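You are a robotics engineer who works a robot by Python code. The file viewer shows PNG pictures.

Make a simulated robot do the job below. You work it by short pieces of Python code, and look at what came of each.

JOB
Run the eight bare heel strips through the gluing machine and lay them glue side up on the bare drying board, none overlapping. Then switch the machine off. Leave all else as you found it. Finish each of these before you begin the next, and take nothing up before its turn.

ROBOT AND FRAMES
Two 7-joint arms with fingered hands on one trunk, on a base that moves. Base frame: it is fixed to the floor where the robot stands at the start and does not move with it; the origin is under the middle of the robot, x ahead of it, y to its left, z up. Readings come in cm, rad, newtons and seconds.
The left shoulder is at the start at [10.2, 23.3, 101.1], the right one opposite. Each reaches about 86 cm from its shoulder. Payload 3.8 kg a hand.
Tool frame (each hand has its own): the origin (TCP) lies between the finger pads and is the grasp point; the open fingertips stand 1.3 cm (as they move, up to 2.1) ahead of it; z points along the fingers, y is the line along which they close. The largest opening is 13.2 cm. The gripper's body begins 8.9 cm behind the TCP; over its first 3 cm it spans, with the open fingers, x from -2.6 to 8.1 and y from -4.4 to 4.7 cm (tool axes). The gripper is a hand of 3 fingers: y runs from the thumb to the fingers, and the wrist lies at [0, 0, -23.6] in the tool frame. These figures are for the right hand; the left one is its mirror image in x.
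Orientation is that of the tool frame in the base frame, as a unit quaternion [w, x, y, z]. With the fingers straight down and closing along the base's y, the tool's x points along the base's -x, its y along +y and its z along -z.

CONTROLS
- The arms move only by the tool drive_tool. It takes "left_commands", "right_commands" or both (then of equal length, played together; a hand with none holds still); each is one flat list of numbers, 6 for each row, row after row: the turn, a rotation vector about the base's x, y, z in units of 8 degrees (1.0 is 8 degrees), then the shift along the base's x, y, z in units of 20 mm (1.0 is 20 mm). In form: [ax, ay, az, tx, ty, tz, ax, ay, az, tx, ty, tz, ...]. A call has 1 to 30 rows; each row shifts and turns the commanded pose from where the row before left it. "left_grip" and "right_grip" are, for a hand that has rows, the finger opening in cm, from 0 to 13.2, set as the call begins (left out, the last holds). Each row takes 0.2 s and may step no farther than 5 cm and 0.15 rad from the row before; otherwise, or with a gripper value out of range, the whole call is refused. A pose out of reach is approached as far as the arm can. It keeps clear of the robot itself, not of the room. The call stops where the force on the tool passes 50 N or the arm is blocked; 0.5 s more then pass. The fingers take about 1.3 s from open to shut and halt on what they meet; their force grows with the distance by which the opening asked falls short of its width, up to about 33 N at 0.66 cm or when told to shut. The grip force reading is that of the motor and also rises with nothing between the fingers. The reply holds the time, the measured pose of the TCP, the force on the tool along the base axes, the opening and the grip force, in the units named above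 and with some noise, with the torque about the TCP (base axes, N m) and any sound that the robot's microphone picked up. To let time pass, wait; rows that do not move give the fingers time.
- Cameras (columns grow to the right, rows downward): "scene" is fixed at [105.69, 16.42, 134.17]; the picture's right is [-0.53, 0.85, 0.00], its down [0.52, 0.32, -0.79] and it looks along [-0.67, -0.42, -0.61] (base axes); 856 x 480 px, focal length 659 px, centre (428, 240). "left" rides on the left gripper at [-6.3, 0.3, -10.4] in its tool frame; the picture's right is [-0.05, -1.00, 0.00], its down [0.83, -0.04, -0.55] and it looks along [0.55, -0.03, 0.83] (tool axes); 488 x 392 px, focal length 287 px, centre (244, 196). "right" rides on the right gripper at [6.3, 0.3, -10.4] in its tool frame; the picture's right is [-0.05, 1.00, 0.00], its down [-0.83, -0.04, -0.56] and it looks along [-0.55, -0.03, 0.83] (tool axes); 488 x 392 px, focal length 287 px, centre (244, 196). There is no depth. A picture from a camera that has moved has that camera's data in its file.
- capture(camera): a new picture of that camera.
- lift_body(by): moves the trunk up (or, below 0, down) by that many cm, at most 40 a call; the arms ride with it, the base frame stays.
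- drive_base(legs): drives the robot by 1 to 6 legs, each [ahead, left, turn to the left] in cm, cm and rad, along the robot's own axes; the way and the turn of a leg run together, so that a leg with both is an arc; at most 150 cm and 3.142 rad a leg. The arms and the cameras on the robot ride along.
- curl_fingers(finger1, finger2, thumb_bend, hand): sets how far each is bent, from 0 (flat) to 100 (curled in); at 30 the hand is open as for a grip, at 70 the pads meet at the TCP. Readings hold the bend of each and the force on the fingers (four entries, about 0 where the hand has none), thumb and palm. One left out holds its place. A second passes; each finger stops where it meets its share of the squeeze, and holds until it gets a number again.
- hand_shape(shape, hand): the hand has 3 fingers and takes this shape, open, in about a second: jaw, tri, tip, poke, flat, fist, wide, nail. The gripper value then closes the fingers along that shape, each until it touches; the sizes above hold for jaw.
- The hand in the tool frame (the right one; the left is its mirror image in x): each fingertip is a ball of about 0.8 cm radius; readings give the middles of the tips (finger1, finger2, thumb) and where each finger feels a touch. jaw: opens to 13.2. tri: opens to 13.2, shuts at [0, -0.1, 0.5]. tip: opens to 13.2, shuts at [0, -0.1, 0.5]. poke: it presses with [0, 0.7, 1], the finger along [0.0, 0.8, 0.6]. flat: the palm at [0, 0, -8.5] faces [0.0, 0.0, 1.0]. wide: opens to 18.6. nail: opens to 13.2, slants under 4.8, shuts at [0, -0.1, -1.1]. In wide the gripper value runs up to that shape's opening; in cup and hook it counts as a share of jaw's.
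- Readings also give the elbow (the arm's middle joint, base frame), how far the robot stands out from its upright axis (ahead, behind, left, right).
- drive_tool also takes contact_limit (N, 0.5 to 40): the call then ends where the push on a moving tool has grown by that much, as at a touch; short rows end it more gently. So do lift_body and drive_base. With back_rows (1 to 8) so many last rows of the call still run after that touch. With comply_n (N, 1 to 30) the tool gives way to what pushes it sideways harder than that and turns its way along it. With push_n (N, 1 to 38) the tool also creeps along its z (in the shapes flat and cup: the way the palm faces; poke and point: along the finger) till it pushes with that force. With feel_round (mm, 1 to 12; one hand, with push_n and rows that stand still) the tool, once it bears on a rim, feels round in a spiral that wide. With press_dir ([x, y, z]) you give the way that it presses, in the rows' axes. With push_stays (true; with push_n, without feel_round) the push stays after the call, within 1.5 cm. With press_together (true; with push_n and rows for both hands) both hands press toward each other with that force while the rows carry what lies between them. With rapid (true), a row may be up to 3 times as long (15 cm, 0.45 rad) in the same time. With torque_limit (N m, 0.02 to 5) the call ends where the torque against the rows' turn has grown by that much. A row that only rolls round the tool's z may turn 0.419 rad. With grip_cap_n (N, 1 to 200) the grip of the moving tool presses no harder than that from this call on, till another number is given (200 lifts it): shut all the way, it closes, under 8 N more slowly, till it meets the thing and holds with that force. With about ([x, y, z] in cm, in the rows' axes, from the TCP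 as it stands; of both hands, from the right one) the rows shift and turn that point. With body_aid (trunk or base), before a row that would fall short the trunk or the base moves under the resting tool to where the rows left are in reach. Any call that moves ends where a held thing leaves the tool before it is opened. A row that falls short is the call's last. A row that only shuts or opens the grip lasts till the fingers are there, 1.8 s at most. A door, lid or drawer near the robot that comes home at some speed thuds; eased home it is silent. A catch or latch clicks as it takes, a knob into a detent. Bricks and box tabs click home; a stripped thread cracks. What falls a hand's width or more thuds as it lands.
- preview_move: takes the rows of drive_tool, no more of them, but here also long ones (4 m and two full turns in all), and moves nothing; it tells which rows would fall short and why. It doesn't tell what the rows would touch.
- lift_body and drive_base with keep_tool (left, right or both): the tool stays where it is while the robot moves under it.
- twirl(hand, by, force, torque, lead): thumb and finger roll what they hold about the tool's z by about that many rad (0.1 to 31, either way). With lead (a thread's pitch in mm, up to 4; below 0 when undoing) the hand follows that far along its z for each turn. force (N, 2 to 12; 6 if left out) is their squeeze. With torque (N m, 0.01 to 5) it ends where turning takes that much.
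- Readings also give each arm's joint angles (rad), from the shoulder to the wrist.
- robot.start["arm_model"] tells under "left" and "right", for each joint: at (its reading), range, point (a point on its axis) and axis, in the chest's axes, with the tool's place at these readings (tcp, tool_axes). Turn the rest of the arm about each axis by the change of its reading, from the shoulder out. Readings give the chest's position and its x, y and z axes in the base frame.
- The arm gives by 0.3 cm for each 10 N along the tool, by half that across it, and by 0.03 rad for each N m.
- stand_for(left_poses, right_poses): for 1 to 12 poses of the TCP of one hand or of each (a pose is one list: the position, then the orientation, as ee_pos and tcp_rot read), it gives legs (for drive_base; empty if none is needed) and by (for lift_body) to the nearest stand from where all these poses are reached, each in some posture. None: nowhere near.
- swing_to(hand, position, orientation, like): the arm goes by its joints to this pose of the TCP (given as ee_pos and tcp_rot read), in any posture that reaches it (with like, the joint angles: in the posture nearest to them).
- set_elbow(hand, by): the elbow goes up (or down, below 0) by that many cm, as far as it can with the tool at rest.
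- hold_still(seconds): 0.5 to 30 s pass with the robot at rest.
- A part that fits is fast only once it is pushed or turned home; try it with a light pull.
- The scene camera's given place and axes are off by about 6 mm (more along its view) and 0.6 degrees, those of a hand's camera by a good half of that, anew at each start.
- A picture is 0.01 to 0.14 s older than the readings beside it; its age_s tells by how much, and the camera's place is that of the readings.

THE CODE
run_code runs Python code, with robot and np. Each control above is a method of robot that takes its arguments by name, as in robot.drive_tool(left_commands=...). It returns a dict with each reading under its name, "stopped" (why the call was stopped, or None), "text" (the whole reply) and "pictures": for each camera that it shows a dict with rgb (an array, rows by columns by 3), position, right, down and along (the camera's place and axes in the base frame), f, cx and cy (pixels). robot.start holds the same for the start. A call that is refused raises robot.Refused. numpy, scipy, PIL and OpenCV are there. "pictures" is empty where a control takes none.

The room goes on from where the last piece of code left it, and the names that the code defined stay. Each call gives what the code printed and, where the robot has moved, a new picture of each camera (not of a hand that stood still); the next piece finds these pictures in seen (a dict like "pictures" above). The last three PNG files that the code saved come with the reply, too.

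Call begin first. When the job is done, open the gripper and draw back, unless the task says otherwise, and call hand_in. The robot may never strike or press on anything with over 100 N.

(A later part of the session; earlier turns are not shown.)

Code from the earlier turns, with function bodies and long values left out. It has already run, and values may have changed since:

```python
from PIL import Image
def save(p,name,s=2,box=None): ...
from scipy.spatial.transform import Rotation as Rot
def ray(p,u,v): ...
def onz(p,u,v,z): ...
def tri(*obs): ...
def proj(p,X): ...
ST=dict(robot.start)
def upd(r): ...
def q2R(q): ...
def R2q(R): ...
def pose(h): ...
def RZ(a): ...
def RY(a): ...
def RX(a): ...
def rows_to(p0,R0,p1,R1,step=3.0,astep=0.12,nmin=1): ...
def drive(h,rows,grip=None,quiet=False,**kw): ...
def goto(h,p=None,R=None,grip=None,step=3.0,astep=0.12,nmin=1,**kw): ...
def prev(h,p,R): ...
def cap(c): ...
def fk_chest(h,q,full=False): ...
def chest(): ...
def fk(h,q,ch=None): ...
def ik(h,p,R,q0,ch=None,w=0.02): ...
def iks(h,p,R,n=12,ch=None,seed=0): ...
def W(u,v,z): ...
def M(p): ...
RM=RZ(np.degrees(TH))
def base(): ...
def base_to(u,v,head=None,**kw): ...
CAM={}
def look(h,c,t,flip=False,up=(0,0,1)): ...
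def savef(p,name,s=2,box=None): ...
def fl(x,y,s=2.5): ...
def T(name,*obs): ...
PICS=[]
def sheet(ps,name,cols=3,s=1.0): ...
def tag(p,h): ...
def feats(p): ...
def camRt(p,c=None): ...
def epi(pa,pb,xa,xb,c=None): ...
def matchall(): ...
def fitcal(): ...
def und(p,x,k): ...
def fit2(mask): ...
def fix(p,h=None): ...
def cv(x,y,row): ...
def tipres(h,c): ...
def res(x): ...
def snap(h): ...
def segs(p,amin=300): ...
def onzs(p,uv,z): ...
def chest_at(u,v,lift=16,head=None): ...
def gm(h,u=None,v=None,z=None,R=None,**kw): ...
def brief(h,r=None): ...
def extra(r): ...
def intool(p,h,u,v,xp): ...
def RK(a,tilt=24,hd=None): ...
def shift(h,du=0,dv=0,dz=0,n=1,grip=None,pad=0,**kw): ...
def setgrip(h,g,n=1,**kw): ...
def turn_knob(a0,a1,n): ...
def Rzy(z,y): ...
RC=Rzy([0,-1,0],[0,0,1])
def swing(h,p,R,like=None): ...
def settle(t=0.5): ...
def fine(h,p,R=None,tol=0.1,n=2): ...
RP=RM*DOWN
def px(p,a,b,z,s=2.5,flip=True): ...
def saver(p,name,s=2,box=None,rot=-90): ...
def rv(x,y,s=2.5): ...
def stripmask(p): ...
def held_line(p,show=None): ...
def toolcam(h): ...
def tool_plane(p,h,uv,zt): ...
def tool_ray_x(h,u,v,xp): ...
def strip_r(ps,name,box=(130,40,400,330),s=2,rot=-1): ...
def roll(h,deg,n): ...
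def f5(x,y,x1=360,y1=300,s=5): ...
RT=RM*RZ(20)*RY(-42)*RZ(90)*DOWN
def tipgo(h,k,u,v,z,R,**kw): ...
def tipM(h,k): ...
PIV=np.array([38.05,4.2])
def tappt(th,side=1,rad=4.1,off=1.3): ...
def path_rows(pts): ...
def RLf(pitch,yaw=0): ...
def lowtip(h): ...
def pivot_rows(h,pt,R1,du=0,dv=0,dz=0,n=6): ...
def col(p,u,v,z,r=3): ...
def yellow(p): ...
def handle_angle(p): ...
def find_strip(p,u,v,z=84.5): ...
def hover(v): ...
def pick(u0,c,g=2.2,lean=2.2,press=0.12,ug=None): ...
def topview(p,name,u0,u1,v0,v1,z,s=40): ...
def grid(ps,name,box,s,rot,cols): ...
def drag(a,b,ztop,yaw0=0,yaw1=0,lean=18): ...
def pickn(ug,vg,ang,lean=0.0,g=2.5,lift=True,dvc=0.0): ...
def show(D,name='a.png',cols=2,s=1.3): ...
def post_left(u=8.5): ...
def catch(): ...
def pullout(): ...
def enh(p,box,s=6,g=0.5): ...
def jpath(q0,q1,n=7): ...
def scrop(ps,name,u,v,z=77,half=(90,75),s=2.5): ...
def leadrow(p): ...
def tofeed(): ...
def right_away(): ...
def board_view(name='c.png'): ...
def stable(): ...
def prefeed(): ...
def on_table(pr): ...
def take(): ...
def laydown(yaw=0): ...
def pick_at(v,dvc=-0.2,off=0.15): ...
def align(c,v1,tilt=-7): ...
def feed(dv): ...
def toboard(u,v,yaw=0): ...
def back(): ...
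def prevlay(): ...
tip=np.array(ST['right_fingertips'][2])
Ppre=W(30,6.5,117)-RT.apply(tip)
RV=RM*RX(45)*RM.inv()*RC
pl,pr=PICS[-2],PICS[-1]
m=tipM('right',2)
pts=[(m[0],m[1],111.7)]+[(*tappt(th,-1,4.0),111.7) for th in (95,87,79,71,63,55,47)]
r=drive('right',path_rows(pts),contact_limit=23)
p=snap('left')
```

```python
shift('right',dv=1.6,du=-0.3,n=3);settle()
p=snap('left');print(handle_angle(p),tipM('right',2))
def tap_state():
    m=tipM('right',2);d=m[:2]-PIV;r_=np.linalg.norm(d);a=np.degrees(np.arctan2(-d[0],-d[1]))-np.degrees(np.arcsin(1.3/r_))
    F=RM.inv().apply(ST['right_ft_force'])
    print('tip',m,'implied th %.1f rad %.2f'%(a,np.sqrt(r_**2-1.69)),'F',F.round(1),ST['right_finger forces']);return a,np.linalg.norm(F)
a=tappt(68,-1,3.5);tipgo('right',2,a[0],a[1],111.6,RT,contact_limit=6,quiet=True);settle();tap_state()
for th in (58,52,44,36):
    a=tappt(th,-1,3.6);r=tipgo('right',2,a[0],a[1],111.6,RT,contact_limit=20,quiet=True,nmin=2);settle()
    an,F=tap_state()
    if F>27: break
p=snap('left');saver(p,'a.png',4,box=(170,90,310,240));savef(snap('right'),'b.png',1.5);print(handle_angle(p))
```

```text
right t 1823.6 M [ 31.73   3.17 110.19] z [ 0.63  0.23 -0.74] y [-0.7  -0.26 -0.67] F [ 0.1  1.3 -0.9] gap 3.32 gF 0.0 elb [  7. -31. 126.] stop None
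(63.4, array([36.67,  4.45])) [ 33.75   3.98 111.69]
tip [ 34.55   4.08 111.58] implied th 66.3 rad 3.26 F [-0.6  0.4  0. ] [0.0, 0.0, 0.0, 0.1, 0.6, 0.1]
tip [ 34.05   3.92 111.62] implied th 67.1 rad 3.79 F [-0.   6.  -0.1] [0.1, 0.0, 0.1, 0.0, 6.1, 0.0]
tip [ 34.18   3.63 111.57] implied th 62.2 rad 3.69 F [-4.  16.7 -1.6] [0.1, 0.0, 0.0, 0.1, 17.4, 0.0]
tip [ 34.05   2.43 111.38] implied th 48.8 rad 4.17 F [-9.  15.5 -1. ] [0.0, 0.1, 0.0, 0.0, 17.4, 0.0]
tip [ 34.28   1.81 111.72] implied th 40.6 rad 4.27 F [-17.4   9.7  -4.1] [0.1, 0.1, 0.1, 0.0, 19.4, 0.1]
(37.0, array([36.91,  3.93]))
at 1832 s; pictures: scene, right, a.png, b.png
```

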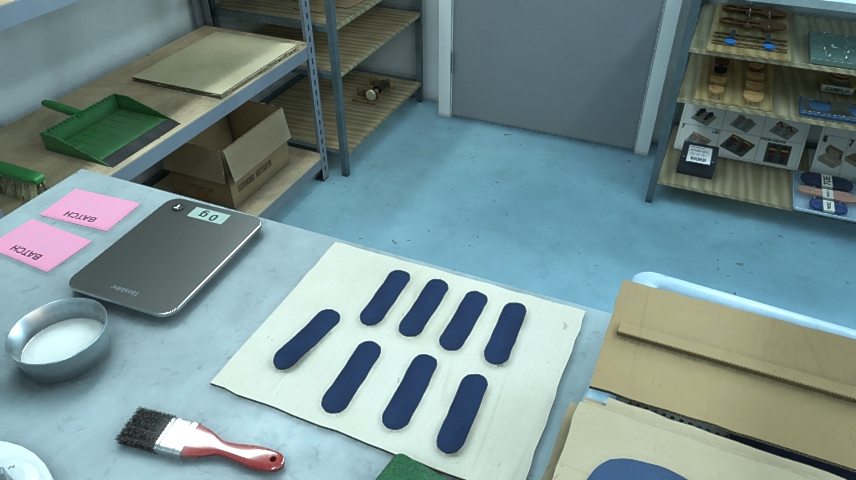

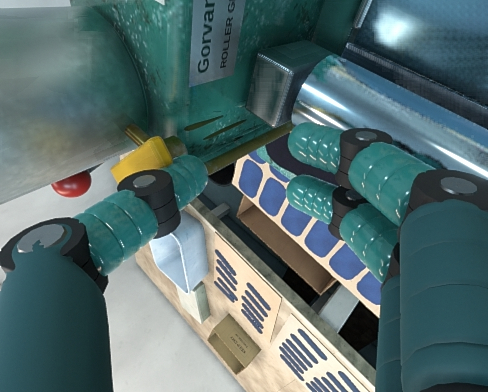

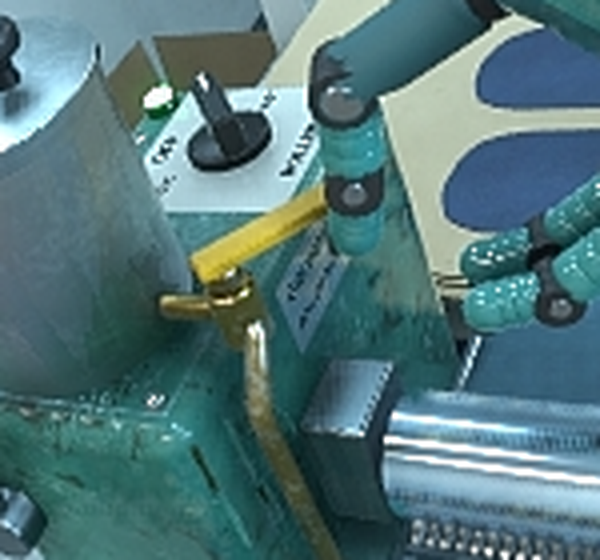

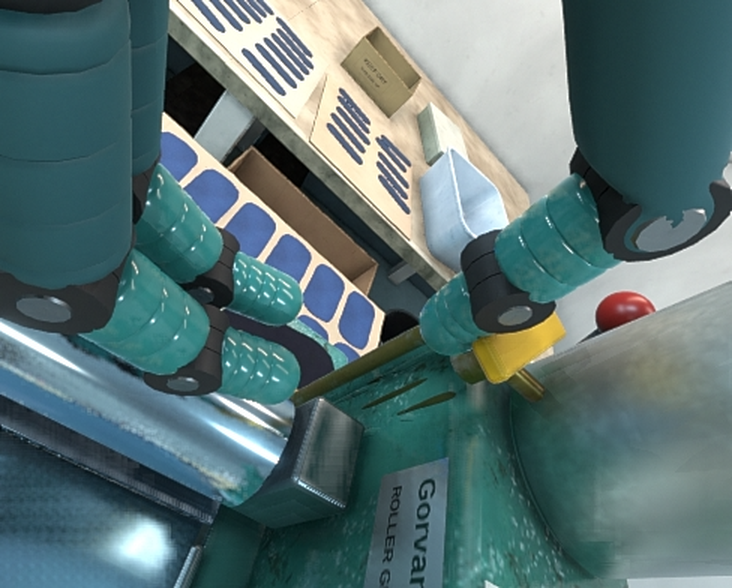

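```python
for th in (29,21,13):
    a=tappt(th,-1,3.6);r=tipgo('right',2,a[0],a[1],111.6,RT,contact_limit=10,quiet=True,nmin=2);settle()
    an,F=tap_state();print('   cam',handle_angle(snap('left'))[0])
    if F>27: break
p=snap('left');saver(p,'a.png',4,box=(170,90,310,240));savef(snap('right'),'b.png',1.5)
```

```text
tip [ 35.28   1.57 111.63] implied th 26.6 rad 3.60 F [-20.6   4.1  -3.1] [0.1, 0.0, 0.1, 0.0, 21.0, 0.0]
   cam 24.9
tip [ 35.71   1.07 111.66] implied th 17.4 rad 3.69 F [-22.3   2.1  -4. ] [0.0, 0.1, 0.1, 0.0, 21.9, 0.0]
   cam 18.2
tip [ 36.04   0.98 111.61] implied th 12.0 rad 3.57 F [-22.9   1.8  -1.2] [0.1, 0.0, 0.0, 0.0, 21.8, 0.0]
   cam 13.1
at 1840 s; pictures: scene, right, a.png, b.png
```

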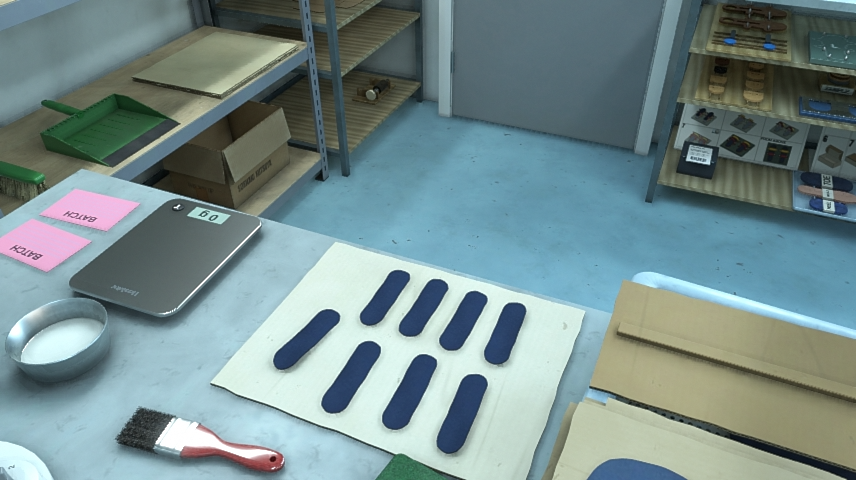

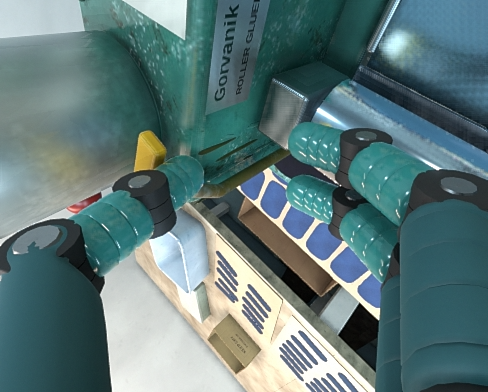

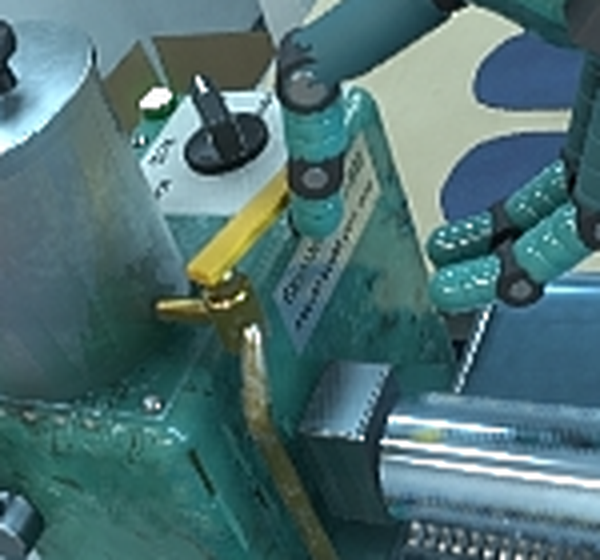

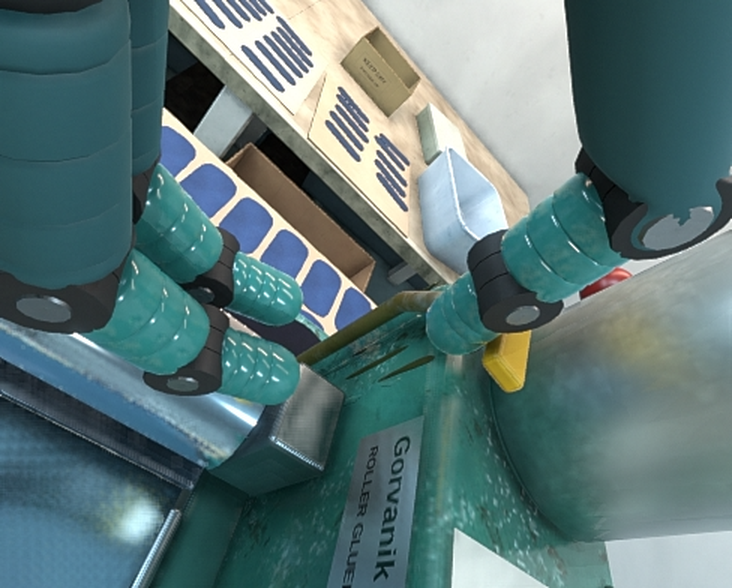

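```python
for k in range(6):
    r=shift('right',du=0.27,dv=-0.08,n=1,contact_limit=5,quiet=True);settle()
    an,F=tap_state();ca=handle_angle(snap('left'))[0];print('   cam',ca)
    if F>26.5 or r['stopped'] or (an<-0.5 and ca<1.0): break
p=snap('left');saver(p,'a.png',4,box=(170,90,310,240))
```

```text
tip [ 36.08   0.84 111.59] implied th 10.9 rad 3.67 F [-21.8   1.3  -1.7] [0.1, 0.1, 0.1, 0.0, 21.8, 0.1]
   cam 10.3
tip [ 36.44   0.72 111.6 ] implied th 5.1 rad 3.61 F [-21.6   1.8  -0.9] [0.0, 0.0, 0.0, 0.0, 21.8, 0.0]
   cam 7.2
tip [ 36.74   0.78 111.67] implied th 0.2 rad 3.43 F [-21.7   0.7  -2.3] [0.0, 0.0, 0.0, 0.0, 22.0, 0.0]
   cam 1.4
tip [ 36.93   0.6  111.64] implied th -2.9 rad 3.54 F [-20.8   0.5  -2.8] [0.0, 0.1, 0.0, 0.0, 22.2, 0.1]
   cam -2.1
at 1847 s; pictures: scene, right, a.png
```

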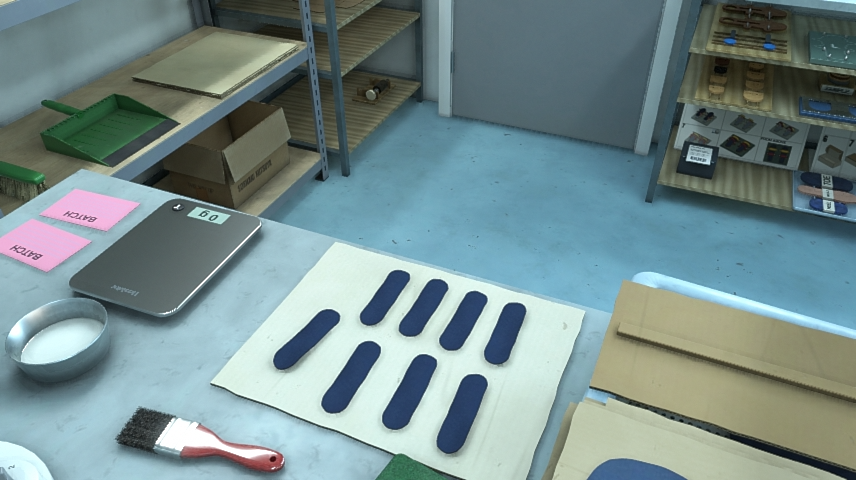

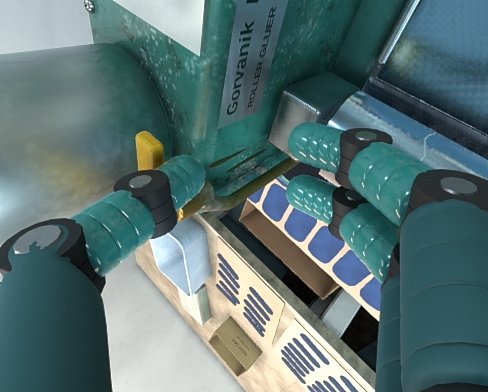

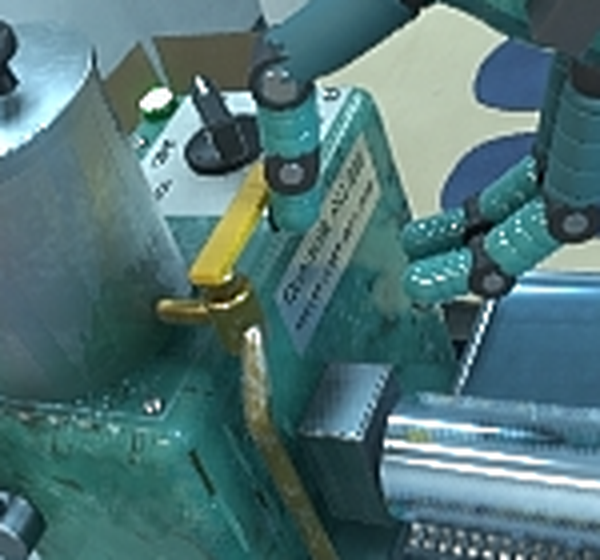

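```python
shift('right',du=-2.2,n=4,quiet=True);shift('right',du=-1,dz=4,n=3,quiet=True)
gm('right',18,-22,118,RT);settle()
p=snap('left');print('side',handle_angle(p))
print('orig',handle_angle(PICS[7]),handle_angle(PICS[83]))
q=PICS[7]
Rc=Rot.from_matrix(np.array([q['right'],q['down'],q['along']]).T);RTL=Rc*CAM['left'][1].inv();PTL=np.array(q['position'])-RTL.apply(CAM['left'][0])
print(M(PTL),[RM.inv().apply(RTL.apply(a)).round(2) for a in np.eye(3)])
prev('left',PTL,RTL)
save(PICS[7],'a.png',2)
```

```text
right t 1853.9 M [ 17.94 -22.   117.97] z [ 0.62  0.23 -0.75] y [-0.7  -0.25 -0.66] F [ 0.3  0.1 -1.1] gap 3.48 gF 0.0 elb [ -6. -55. 129.] stop None
side (-0.4, array([37.76,  2.89]))
orig (-0.3, array([37.99,  2.13])) (2.2, array([37.84,  2.12]))
[ 27.99  -8.4  121.91] [array([-0.71, -0.  , -0.71]), array([-0.01,  1.  ,  0.  ]), array([ 0.71,  0.01, -0.71])]
left hand would fall short: row 11, 12, 13, 14, 15, 16, 17, 18, 19, 20, 21 (row 11: joint 3, 7 at its end (1 is at the shoulder); short by 1.3 cm and 0.14 rad; another posture of the arm reaches the last pose; with body_aid the robot looks for a place from which the rows are in reach)
left fingertips at the last pose, as now bent (base frame): [[61.8, 69.7, 122.4], [60.2, 69.5, 120.7], [62.5, 59.0, 121.7]]
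at 1855 s; pictures: scene, right, left, a.png
```

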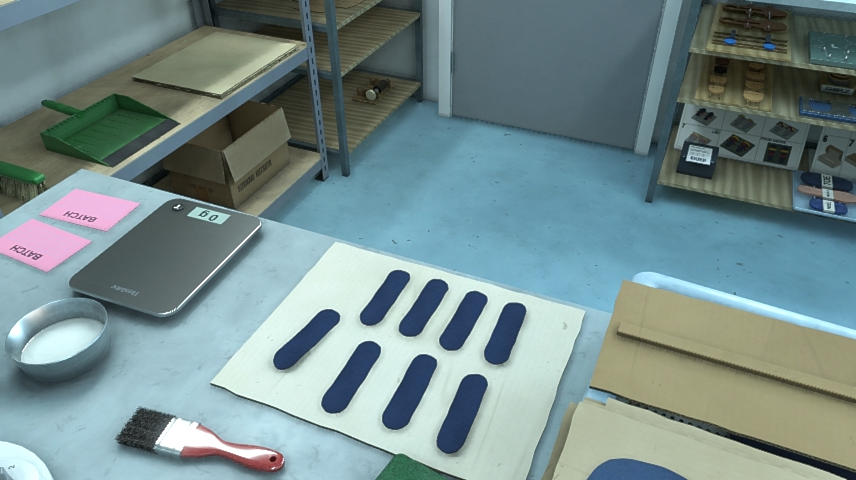

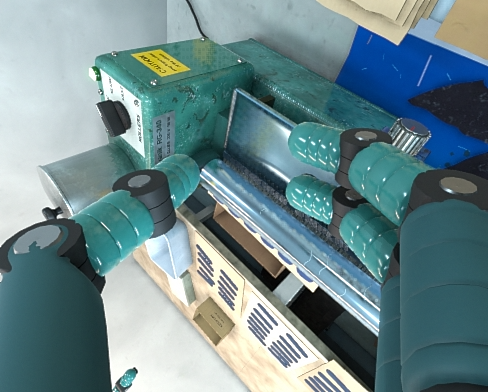

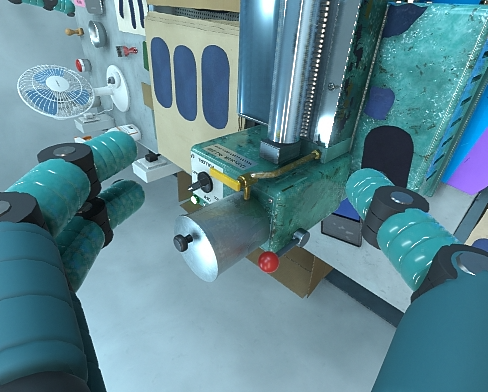

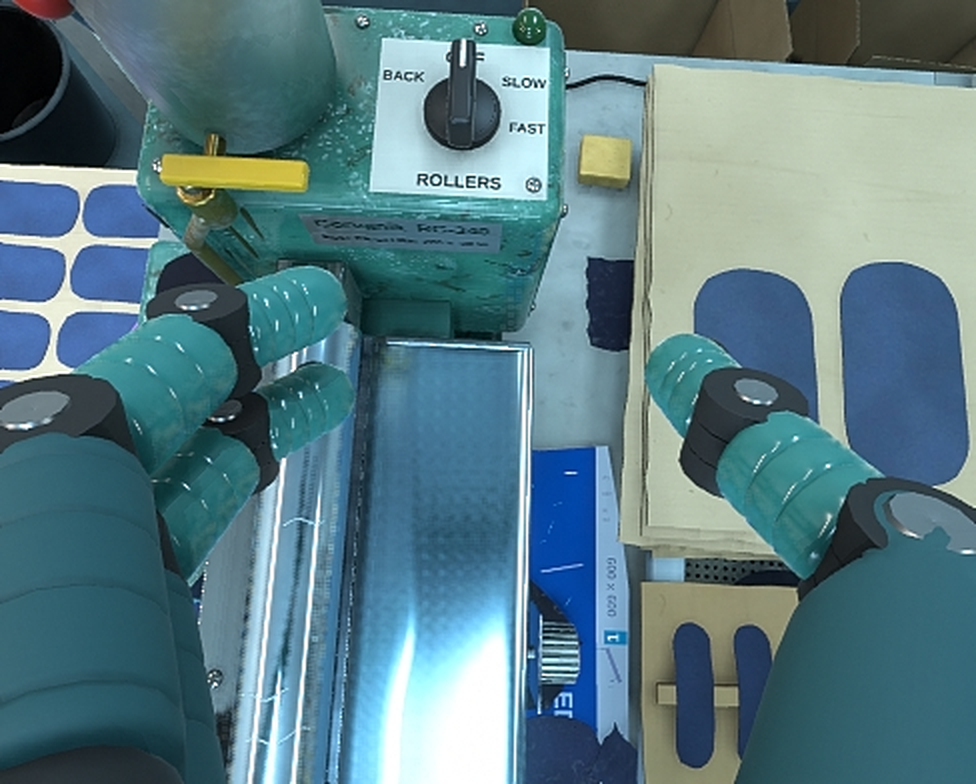

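```python
pr=snap('right');savef(pr,'a.png',8,box=(120,40,200,90))
gm('right',4,-34,116,RP,grip=4,quiet=True)
gm('left',20,20,128,RV,grip=3.0,quiet=True)
base_to(-27,-30)
brief('left');brief('right')
q0=np.array(ST['left_joint angles']);print(q0)
QK=np.array([1.77,0.8,-0.88,0.9,-1.9,1.55,-1.1])
for a in (0,-48):
    q,e=ik('left',W(43.6,-6.68,110.75),RK(a),QK);print(a,q.round(2),round(e,3))
qk,e=ik('left',W(43.6,-6.68,110.75),RK(-48),QK)
q1,e=ik('left',W(33,-8,120),RK(-48),qk);print(q1,e);jpath(q0,q1,9)
```

```text
base [-27.35 -29.69   0.  ] 0.138 stop None t 1864.5
left t 1864.5 M [ 21.71  -1.93 127.96] z [ 0.   -0.7  -0.71] y [ 0.01 -0.71  0.7 ] F [-0.4  0.3  0.8] gap 3.08 gF 0.0 elb [ -4.  18. 129.] stop None
right t 1864.5 M [  5.86 -55.86 116.03] z [-0. -0. -1.] y [ 0.  1. -0.] F [-0.6  0.4  0. ] gap 4.09 gF 0.1 elb [-10. -80. 131.] stop None
[ 1.88  1.35 -1.01  1.1  -0.72  1.81  2.13]
0 [ 1.77  0.76 -0.92  0.86 -1.93  1.55 -1.13] 0.0
-48 [ 1.76  0.78 -0.9   0.83 -1.83  1.51 -2.01] 0.0
[ 1.8   1.01 -0.82  1.34 -1.7   1.76 -1.7 ] 2.543945723695381e-05
   [ 21.69  -1.87 127.92] [ 0.   -0.7  -0.71] [ 0.01 -0.71  0.7 ] [ -4.  18. 129.]
   [ 23.03  -2.72 125.97] [ 0.02 -0.63 -0.78] [-0.47 -0.69  0.54] [ -3.  17. 129.]
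   [ 24.39  -3.47 124.27] [ 0.05 -0.55 -0.84] [-0.84 -0.48  0.26] [ -1.  16. 128.]
   [ 25.79  -4.16 122.83] [ 0.09 -0.46 -0.88] [-0.99 -0.11 -0.05] [ -0.  15. 128.]
   [ 27.21  -4.84 121.67] [ 0.14 -0.38 -0.91] [-0.9   0.34 -0.28] [  0.  14. 128.]
   [ 28.67  -5.54 120.8 ] [ 0.19 -0.3  -0.93] [-0.58  0.73 -0.36] [  1.  13. 127.]
   [ 30.13  -6.28 120.23] [ 0.25 -0.23 -0.94] [-0.13  0.95 -0.27] [  2.  12. 127.]
   [ 31.59  -7.09 119.96] [ 0.32 -0.16 -0.93] [ 0.34  0.94 -0.05] [  3.  11. 126.]
   [ 33.  -8. 120.] [ 0.39 -0.1  -0.91] [0.7  0.68 0.23] [  4.  10. 126.]
at 1865 s; pictures: scene, right, left, a.png
```

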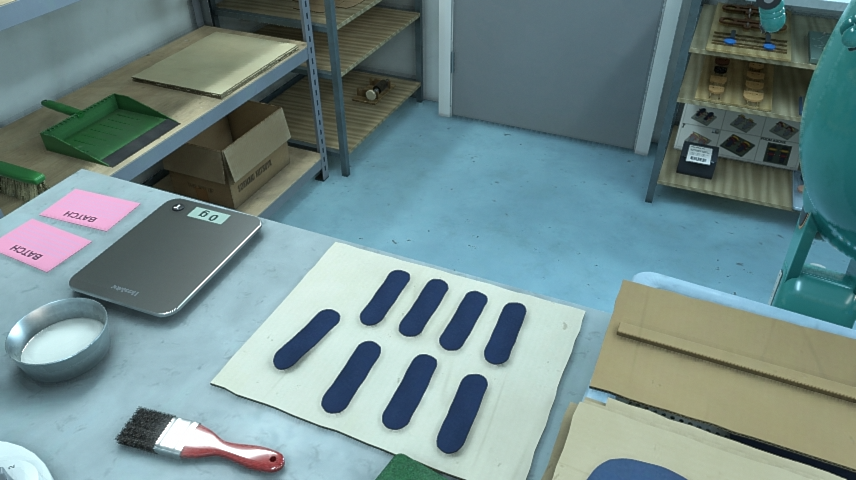

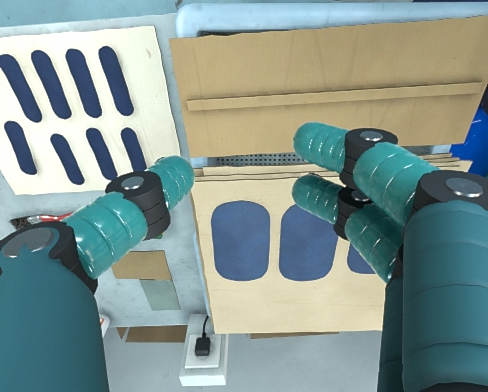

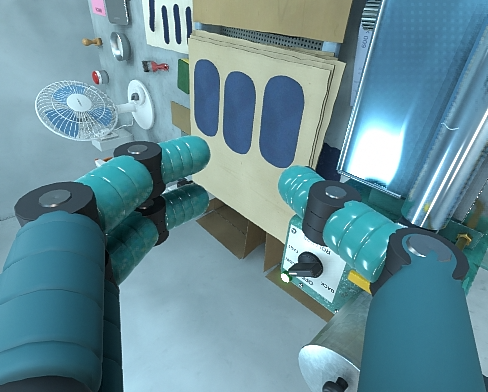

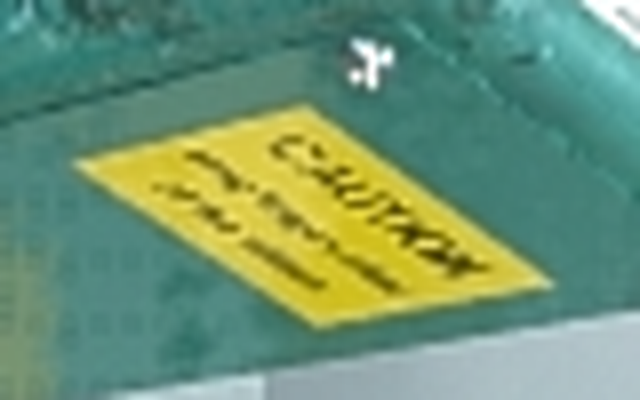

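```python
swing('left',W(33,-8,120),RK(-48),q1)
Rk=RK(-48);zk=Rk.apply([0,0,1]);PK=W(43.6,-6.68,110.75)
goto('left',PK-zk*5,Rk,grip=3.0,step=2.0);fine('left',PK-zk*5,Rk)
p=snap('left');save(p,'a.png',2);print(ST['left_joint angles'])
print(proj(p,W(43.9,-6.7,111)))
```

```text
left t 1871.5 M [ 33.02  -7.98 120.06] z [ 0.4  -0.11 -0.91] y [0.7  0.68 0.22] F [-0.2 -0.3 -0.4] gap 3.09 gF 0.1 elb [  4.  10. 126.] stop None
   q [1.808, 1.021, -0.852, 1.346, -1.679, 1.731, -1.691]
left t 1872.9 M [ 41.85  -6.45 115.42] z [ 0.39 -0.1  -0.92] y [0.7  0.68 0.22] F [-0.1 -0.9  0.6] gap 3.09 gF 0.0 elb [  7.   5. 125.] stop None
left t 1874.6 M [ 41.57  -6.1  115.34] z [ 0.4  -0.1  -0.91] y [0.69 0.68 0.23] F [0.4 0.4 0.6] gap 3.09 gF 0.0 elb [  6.   6. 125.] stop None
[1.813, 0.855, -0.927, 0.92, -1.77, 1.576, -1.965]
[240.08 131.52]
at 1875 s; pictures: scene, left, a.png
```

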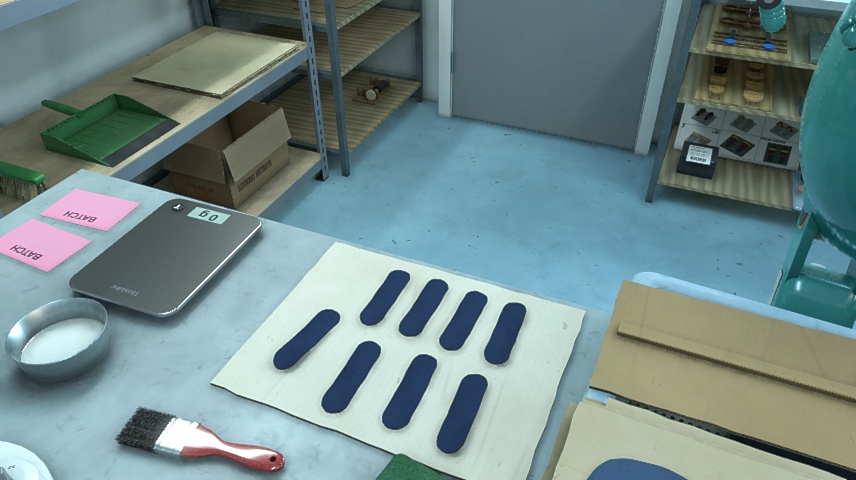

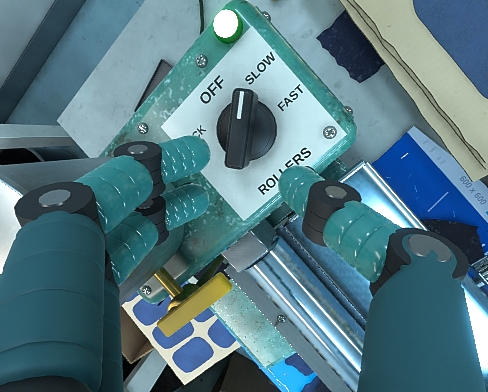

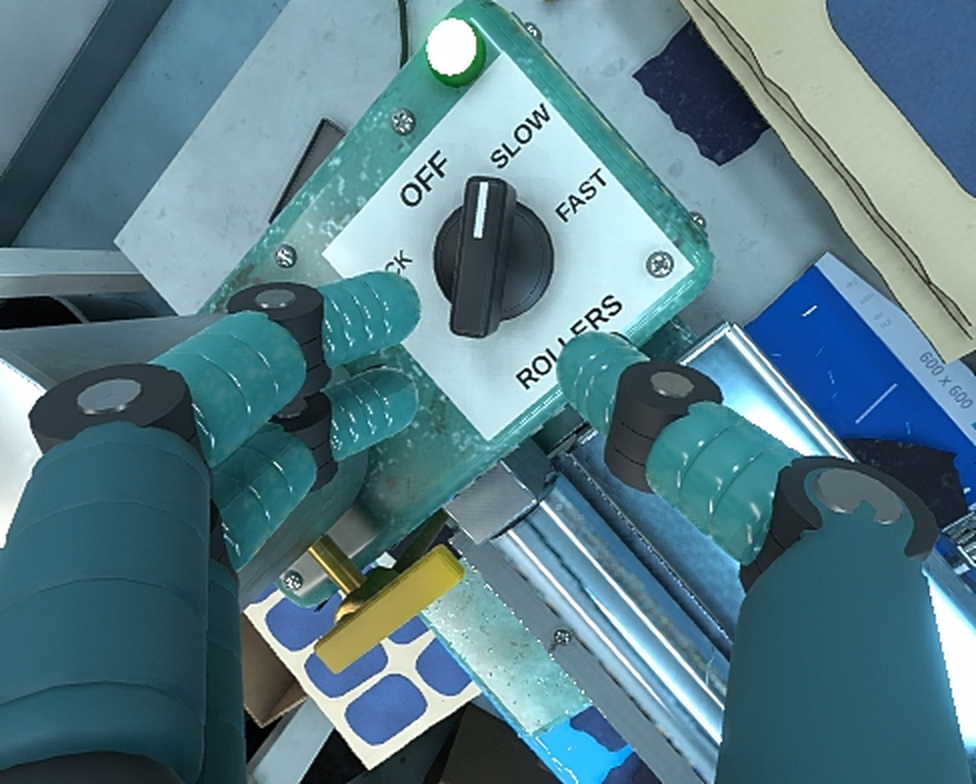

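```python
print(handle_angle(p))
r=goto('left',PK,Rk,step=0.8,contact_limit=4);settle();brief('left')
A=[snap('left')]
assert np.linalg.norm(pose('left')[0]-PK)<0.6
r=drive('left',[[0]*6]*4,grip=0,grip_cap_n=20);print(ST['left_finger forces'])
A.append(snap('left'))
r=turn_knob(-48,-24,4);A.append(snap('left'))
r=turn_knob(-24,1,4);settle();A.append(snap('left'))
sheet(A,'a.png',cols=2,s=1.3)
```

```text
(-1.9, array([38.05,  1.29]))
left t 1879.3 M [ 43.58  -6.69 110.59] z [ 0.39 -0.1  -0.91] y [0.7  0.68 0.22] F [-1.4  0.4  0.1] gap 3.09 gF 0.0 elb [  7.   4. 123.] stop None
left t 1879.9 M [ 43.57  -6.69 110.64] z [ 0.39 -0.1  -0.91] y [0.7  0.68 0.22] F [0.6 0.1 0.8] gap 2.98 gF 0.0 elb [  7.   5. 123.] stop None
left t 1881.4 M [ 43.57  -6.69 110.6 ] z [ 0.39 -0.11 -0.91] y [0.7  0.68 0.22] F [0.7 0.1 1.4] gap 1.81 gF 19.7 elb [  7.   4. 123.] stop None
[8.7, 8.4, 0.0, 0.0, 15.6, 0.0]
   >> heard: click
left t 1882.9 M [ 43.48  -6.6  110.74] z [ 0.4  -0.05 -0.91] y [0.38 0.92 0.12] F [2.5 0.2 3.5] gap 1.61 gF 16.7 elb [  7.   4. 123.] stop None
  moment [0.05, 0.04, -0.04] [6.2, 9.2, 0.0, 0.0, 11.8, 0.0]
left t 1884.2 M [ 43.49  -6.7  110.75] z [ 0.4   0.   -0.91] y [-0.01  1.   -0.  ] F [ 0.9 -1.2  4.9] gap 1.35 gF 20.0 elb [  8.   4. 123.] stop None
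  moment [0.15, 0.13, 0.02] [6.3, 12.0, 0.0, 0.0, 16.4, 0.0]
at 1885 s; pictures: scene, left, a.png
```

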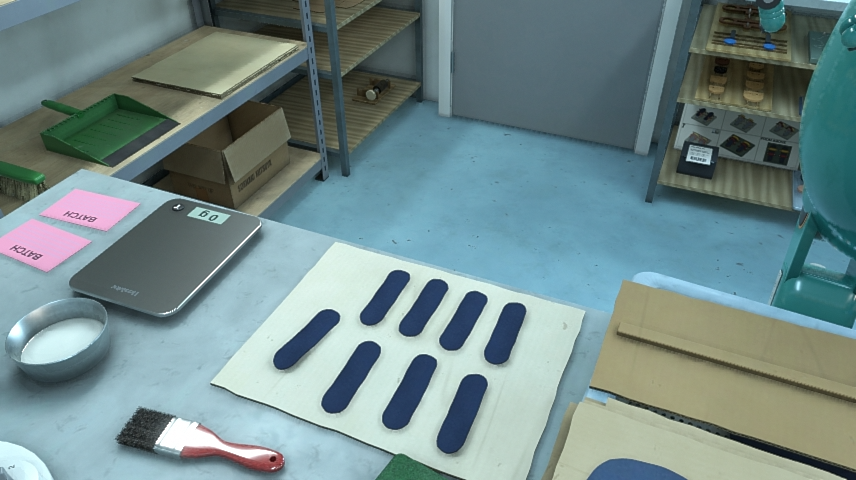

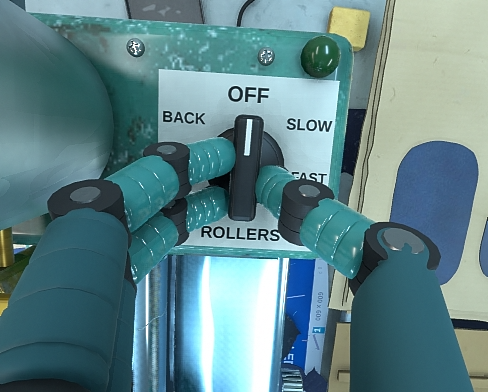

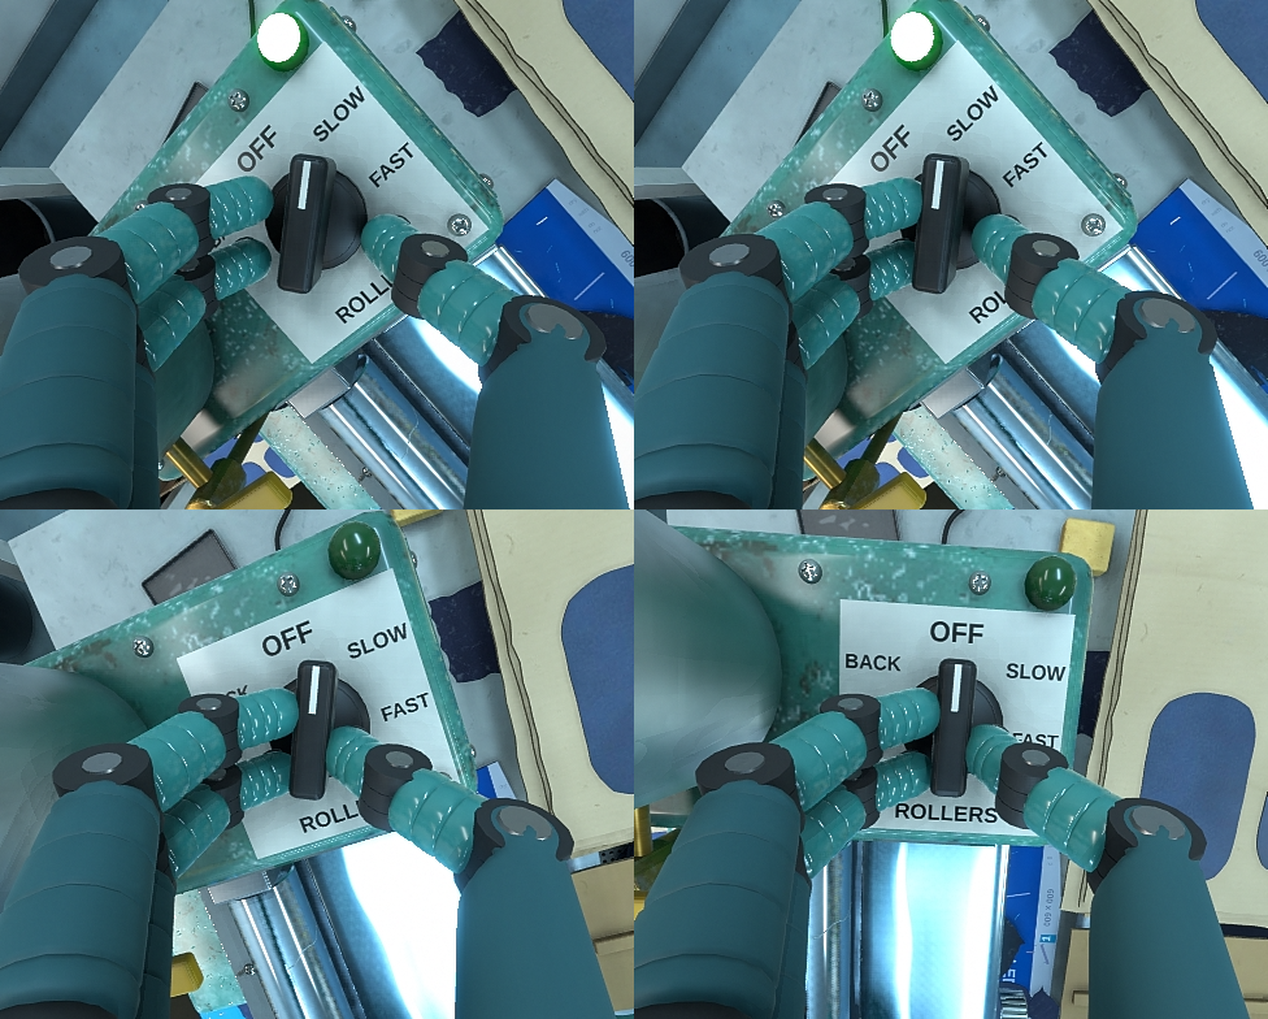

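```python
r=drive('left',[[0]*6]*3,grip=3.0,grip_cap_n=200)
P,R=pose('left');goto('left',P-R.apply([0,0,1])*7,R,step=1.5,contact_limit=6)
gm('left',33,-8.4,121,quiet=True)
goto('left',PTL,RTL,grip=8);settle(1.0)
pa=snap('left');settle(0.7);pb=snap('left')
print(handle_angle(pa),handle_angle(PICS[7]))
sheet([PICS[7],pa],'a.png',cols=2,s=1.6)
d=np.abs(np.asarray(pa['rgb']).astype(float)-np.asarray(pb['rgb']))
Image.fromarray(np.hstack([np.asarray(pa['rgb'])[180:392,80:220],np.asarray(pb['rgb'])[180:392,80:220]])).resize((840,636),Image.LANCZOS).save('b.png')
```

```text
left t 1887.1 M [ 43.5   -6.72 110.78] z [ 0.4   0.01 -0.92] y [-0.01  1.    0.  ] F [-0.3 -0.7 -0.6] gap 3.06 gF 0.2 elb [  8.   3. 123.] stop None
left t 1890.4 M [ 40.71  -6.65 116.9 ] z [ 0.4   0.   -0.91] y [-0.01  1.   -0.  ] F [ 0.   0.2 -0.2] gap 3.06 gF 0.1 elb [  7.   5. 125.] stop None
left t 1892.9 M [ 27.94  -8.51 121.87] z [ 0.71  0.01 -0.7 ] y [-0.01  1.    0.  ] F [ 0.6  0.  -1.1] gap 7.84 gF 0.0 elb [ -0.  16. 126.] stop None
(0.0, array([38.03,  1.94])) (-0.3, array([37.99,  2.13]))
at 1895 s; pictures: scene, left, a.png, b.png
```

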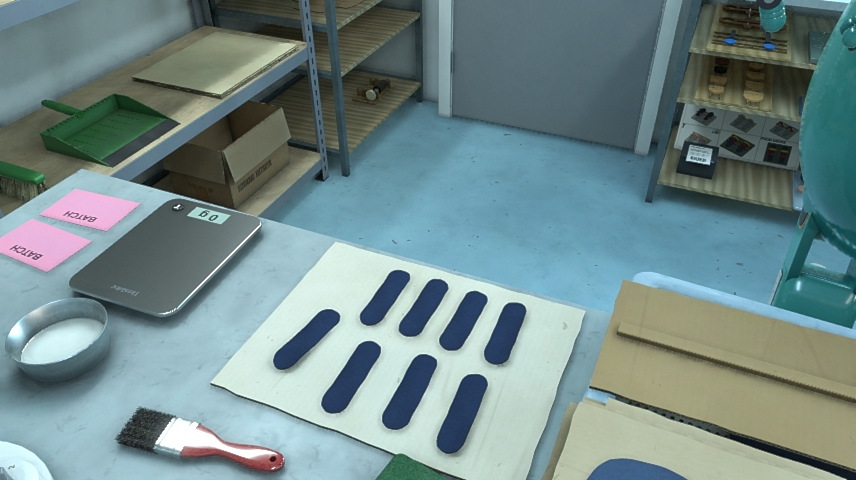

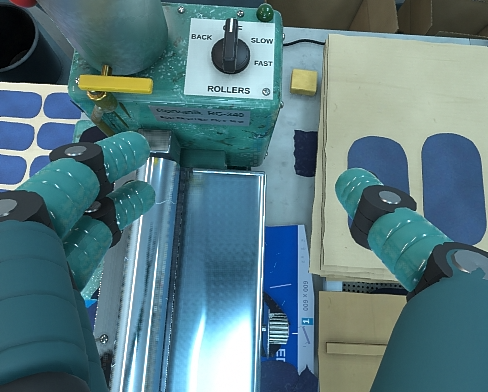

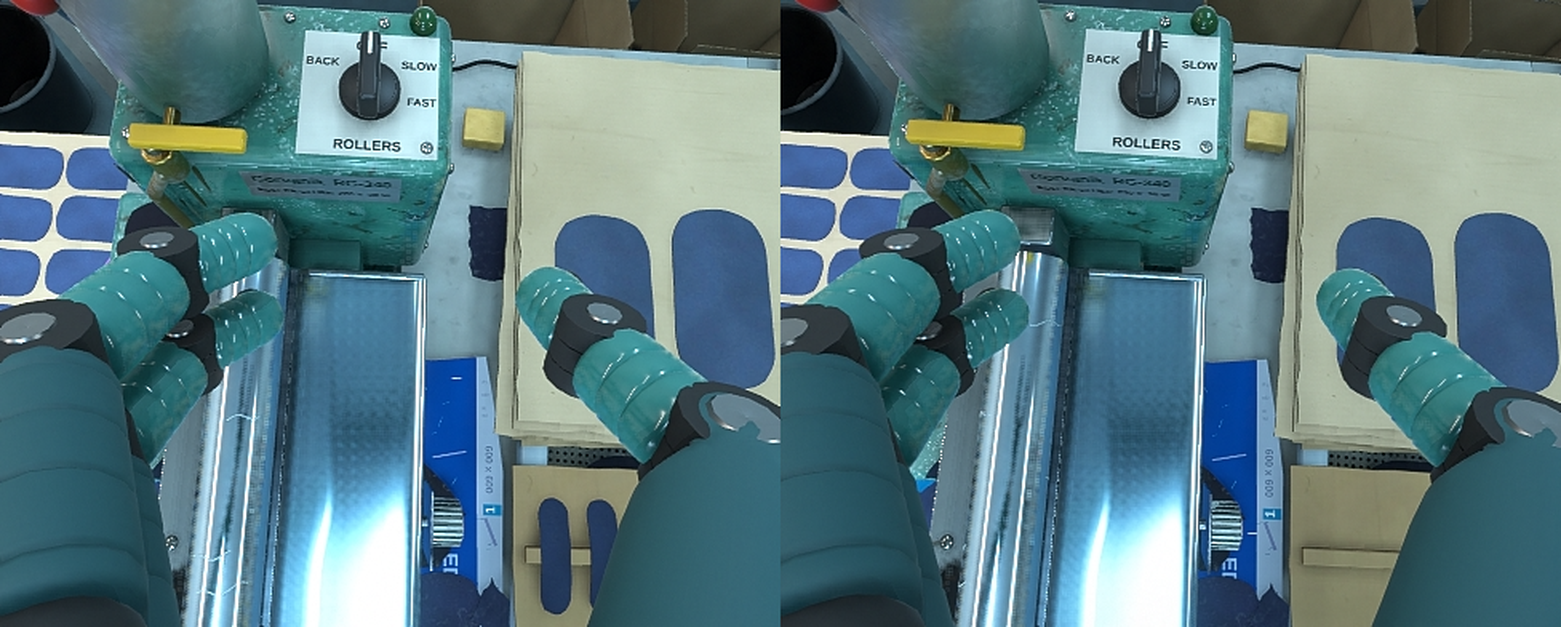

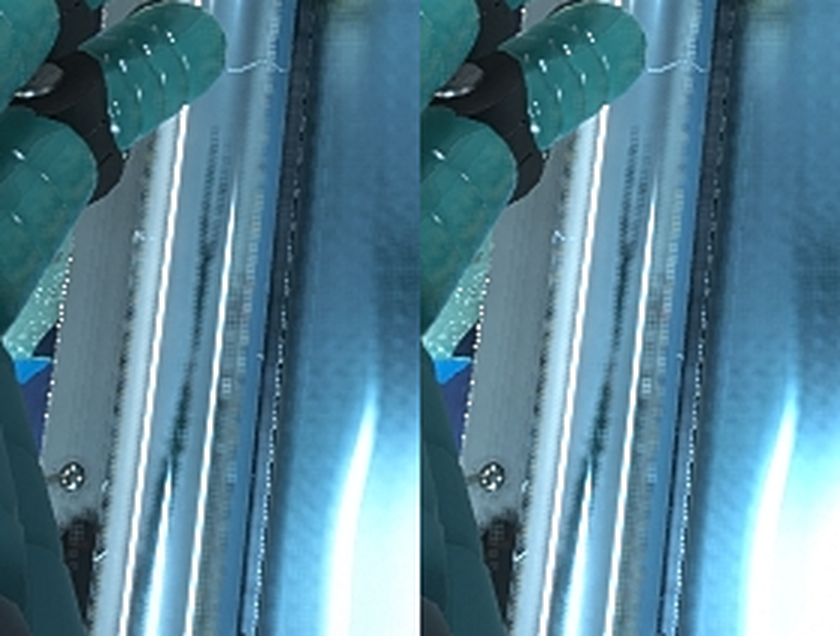

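```python
gm('left',18,-8,123,quiet=True,grip=9)
drive('right',[[0]*6]*3,grip=9,quiet=True)
base_to(-52,-36)
brief('left');brief('right')
sc=board_view('a.png')
s0=robot.start['pictures']['scene']
Image.fromarray(np.vstack([np.asarray(s0['rgb']),np.asarray(sc['rgb'])]).astype(np.uint8)).save('b.png')
```

```text
base [-50.93 -35.79   0.  ] 0.142 stop None t 1899.7
left t 1899.7 M [ -6.05 -14.24 123.03] z [ 0.71  0.01 -0.71] y [-0.01  1.    0.  ] F [0.4 0.  0.3] gap 8.64 gF 0.1 elb [-29.  13. 128.] stop None
right t 1899.7 M [-18.28 -62.19 115.98] z [-0.   -0.01 -1.  ] y [-0.    1.   -0.01] F [-0.3  0.8  0.4] gap 8.82 gF 0.0 elb [-34. -86. 131.] stop None
on board: u 4.5..15.3 v -94.4..-91.5
on board: u 4.0..15.0 v -89.0..-86.1
on board: u 4.2..15.0 v -83.5..-80.6
on board: u 4.1..14.9 v -78.1..-75.1
on board: u 15.0..25.8 v -100.0..-96.3
on board: u 17.7..28.7 v -91.8..-88.8
on board: u 17.0..27.8 v -84.9..-81.8
on board: u 17.3..28.2 v -78.6..-75.4
at 1900 s; pictures: scene, right, left, a.png, b.png
```

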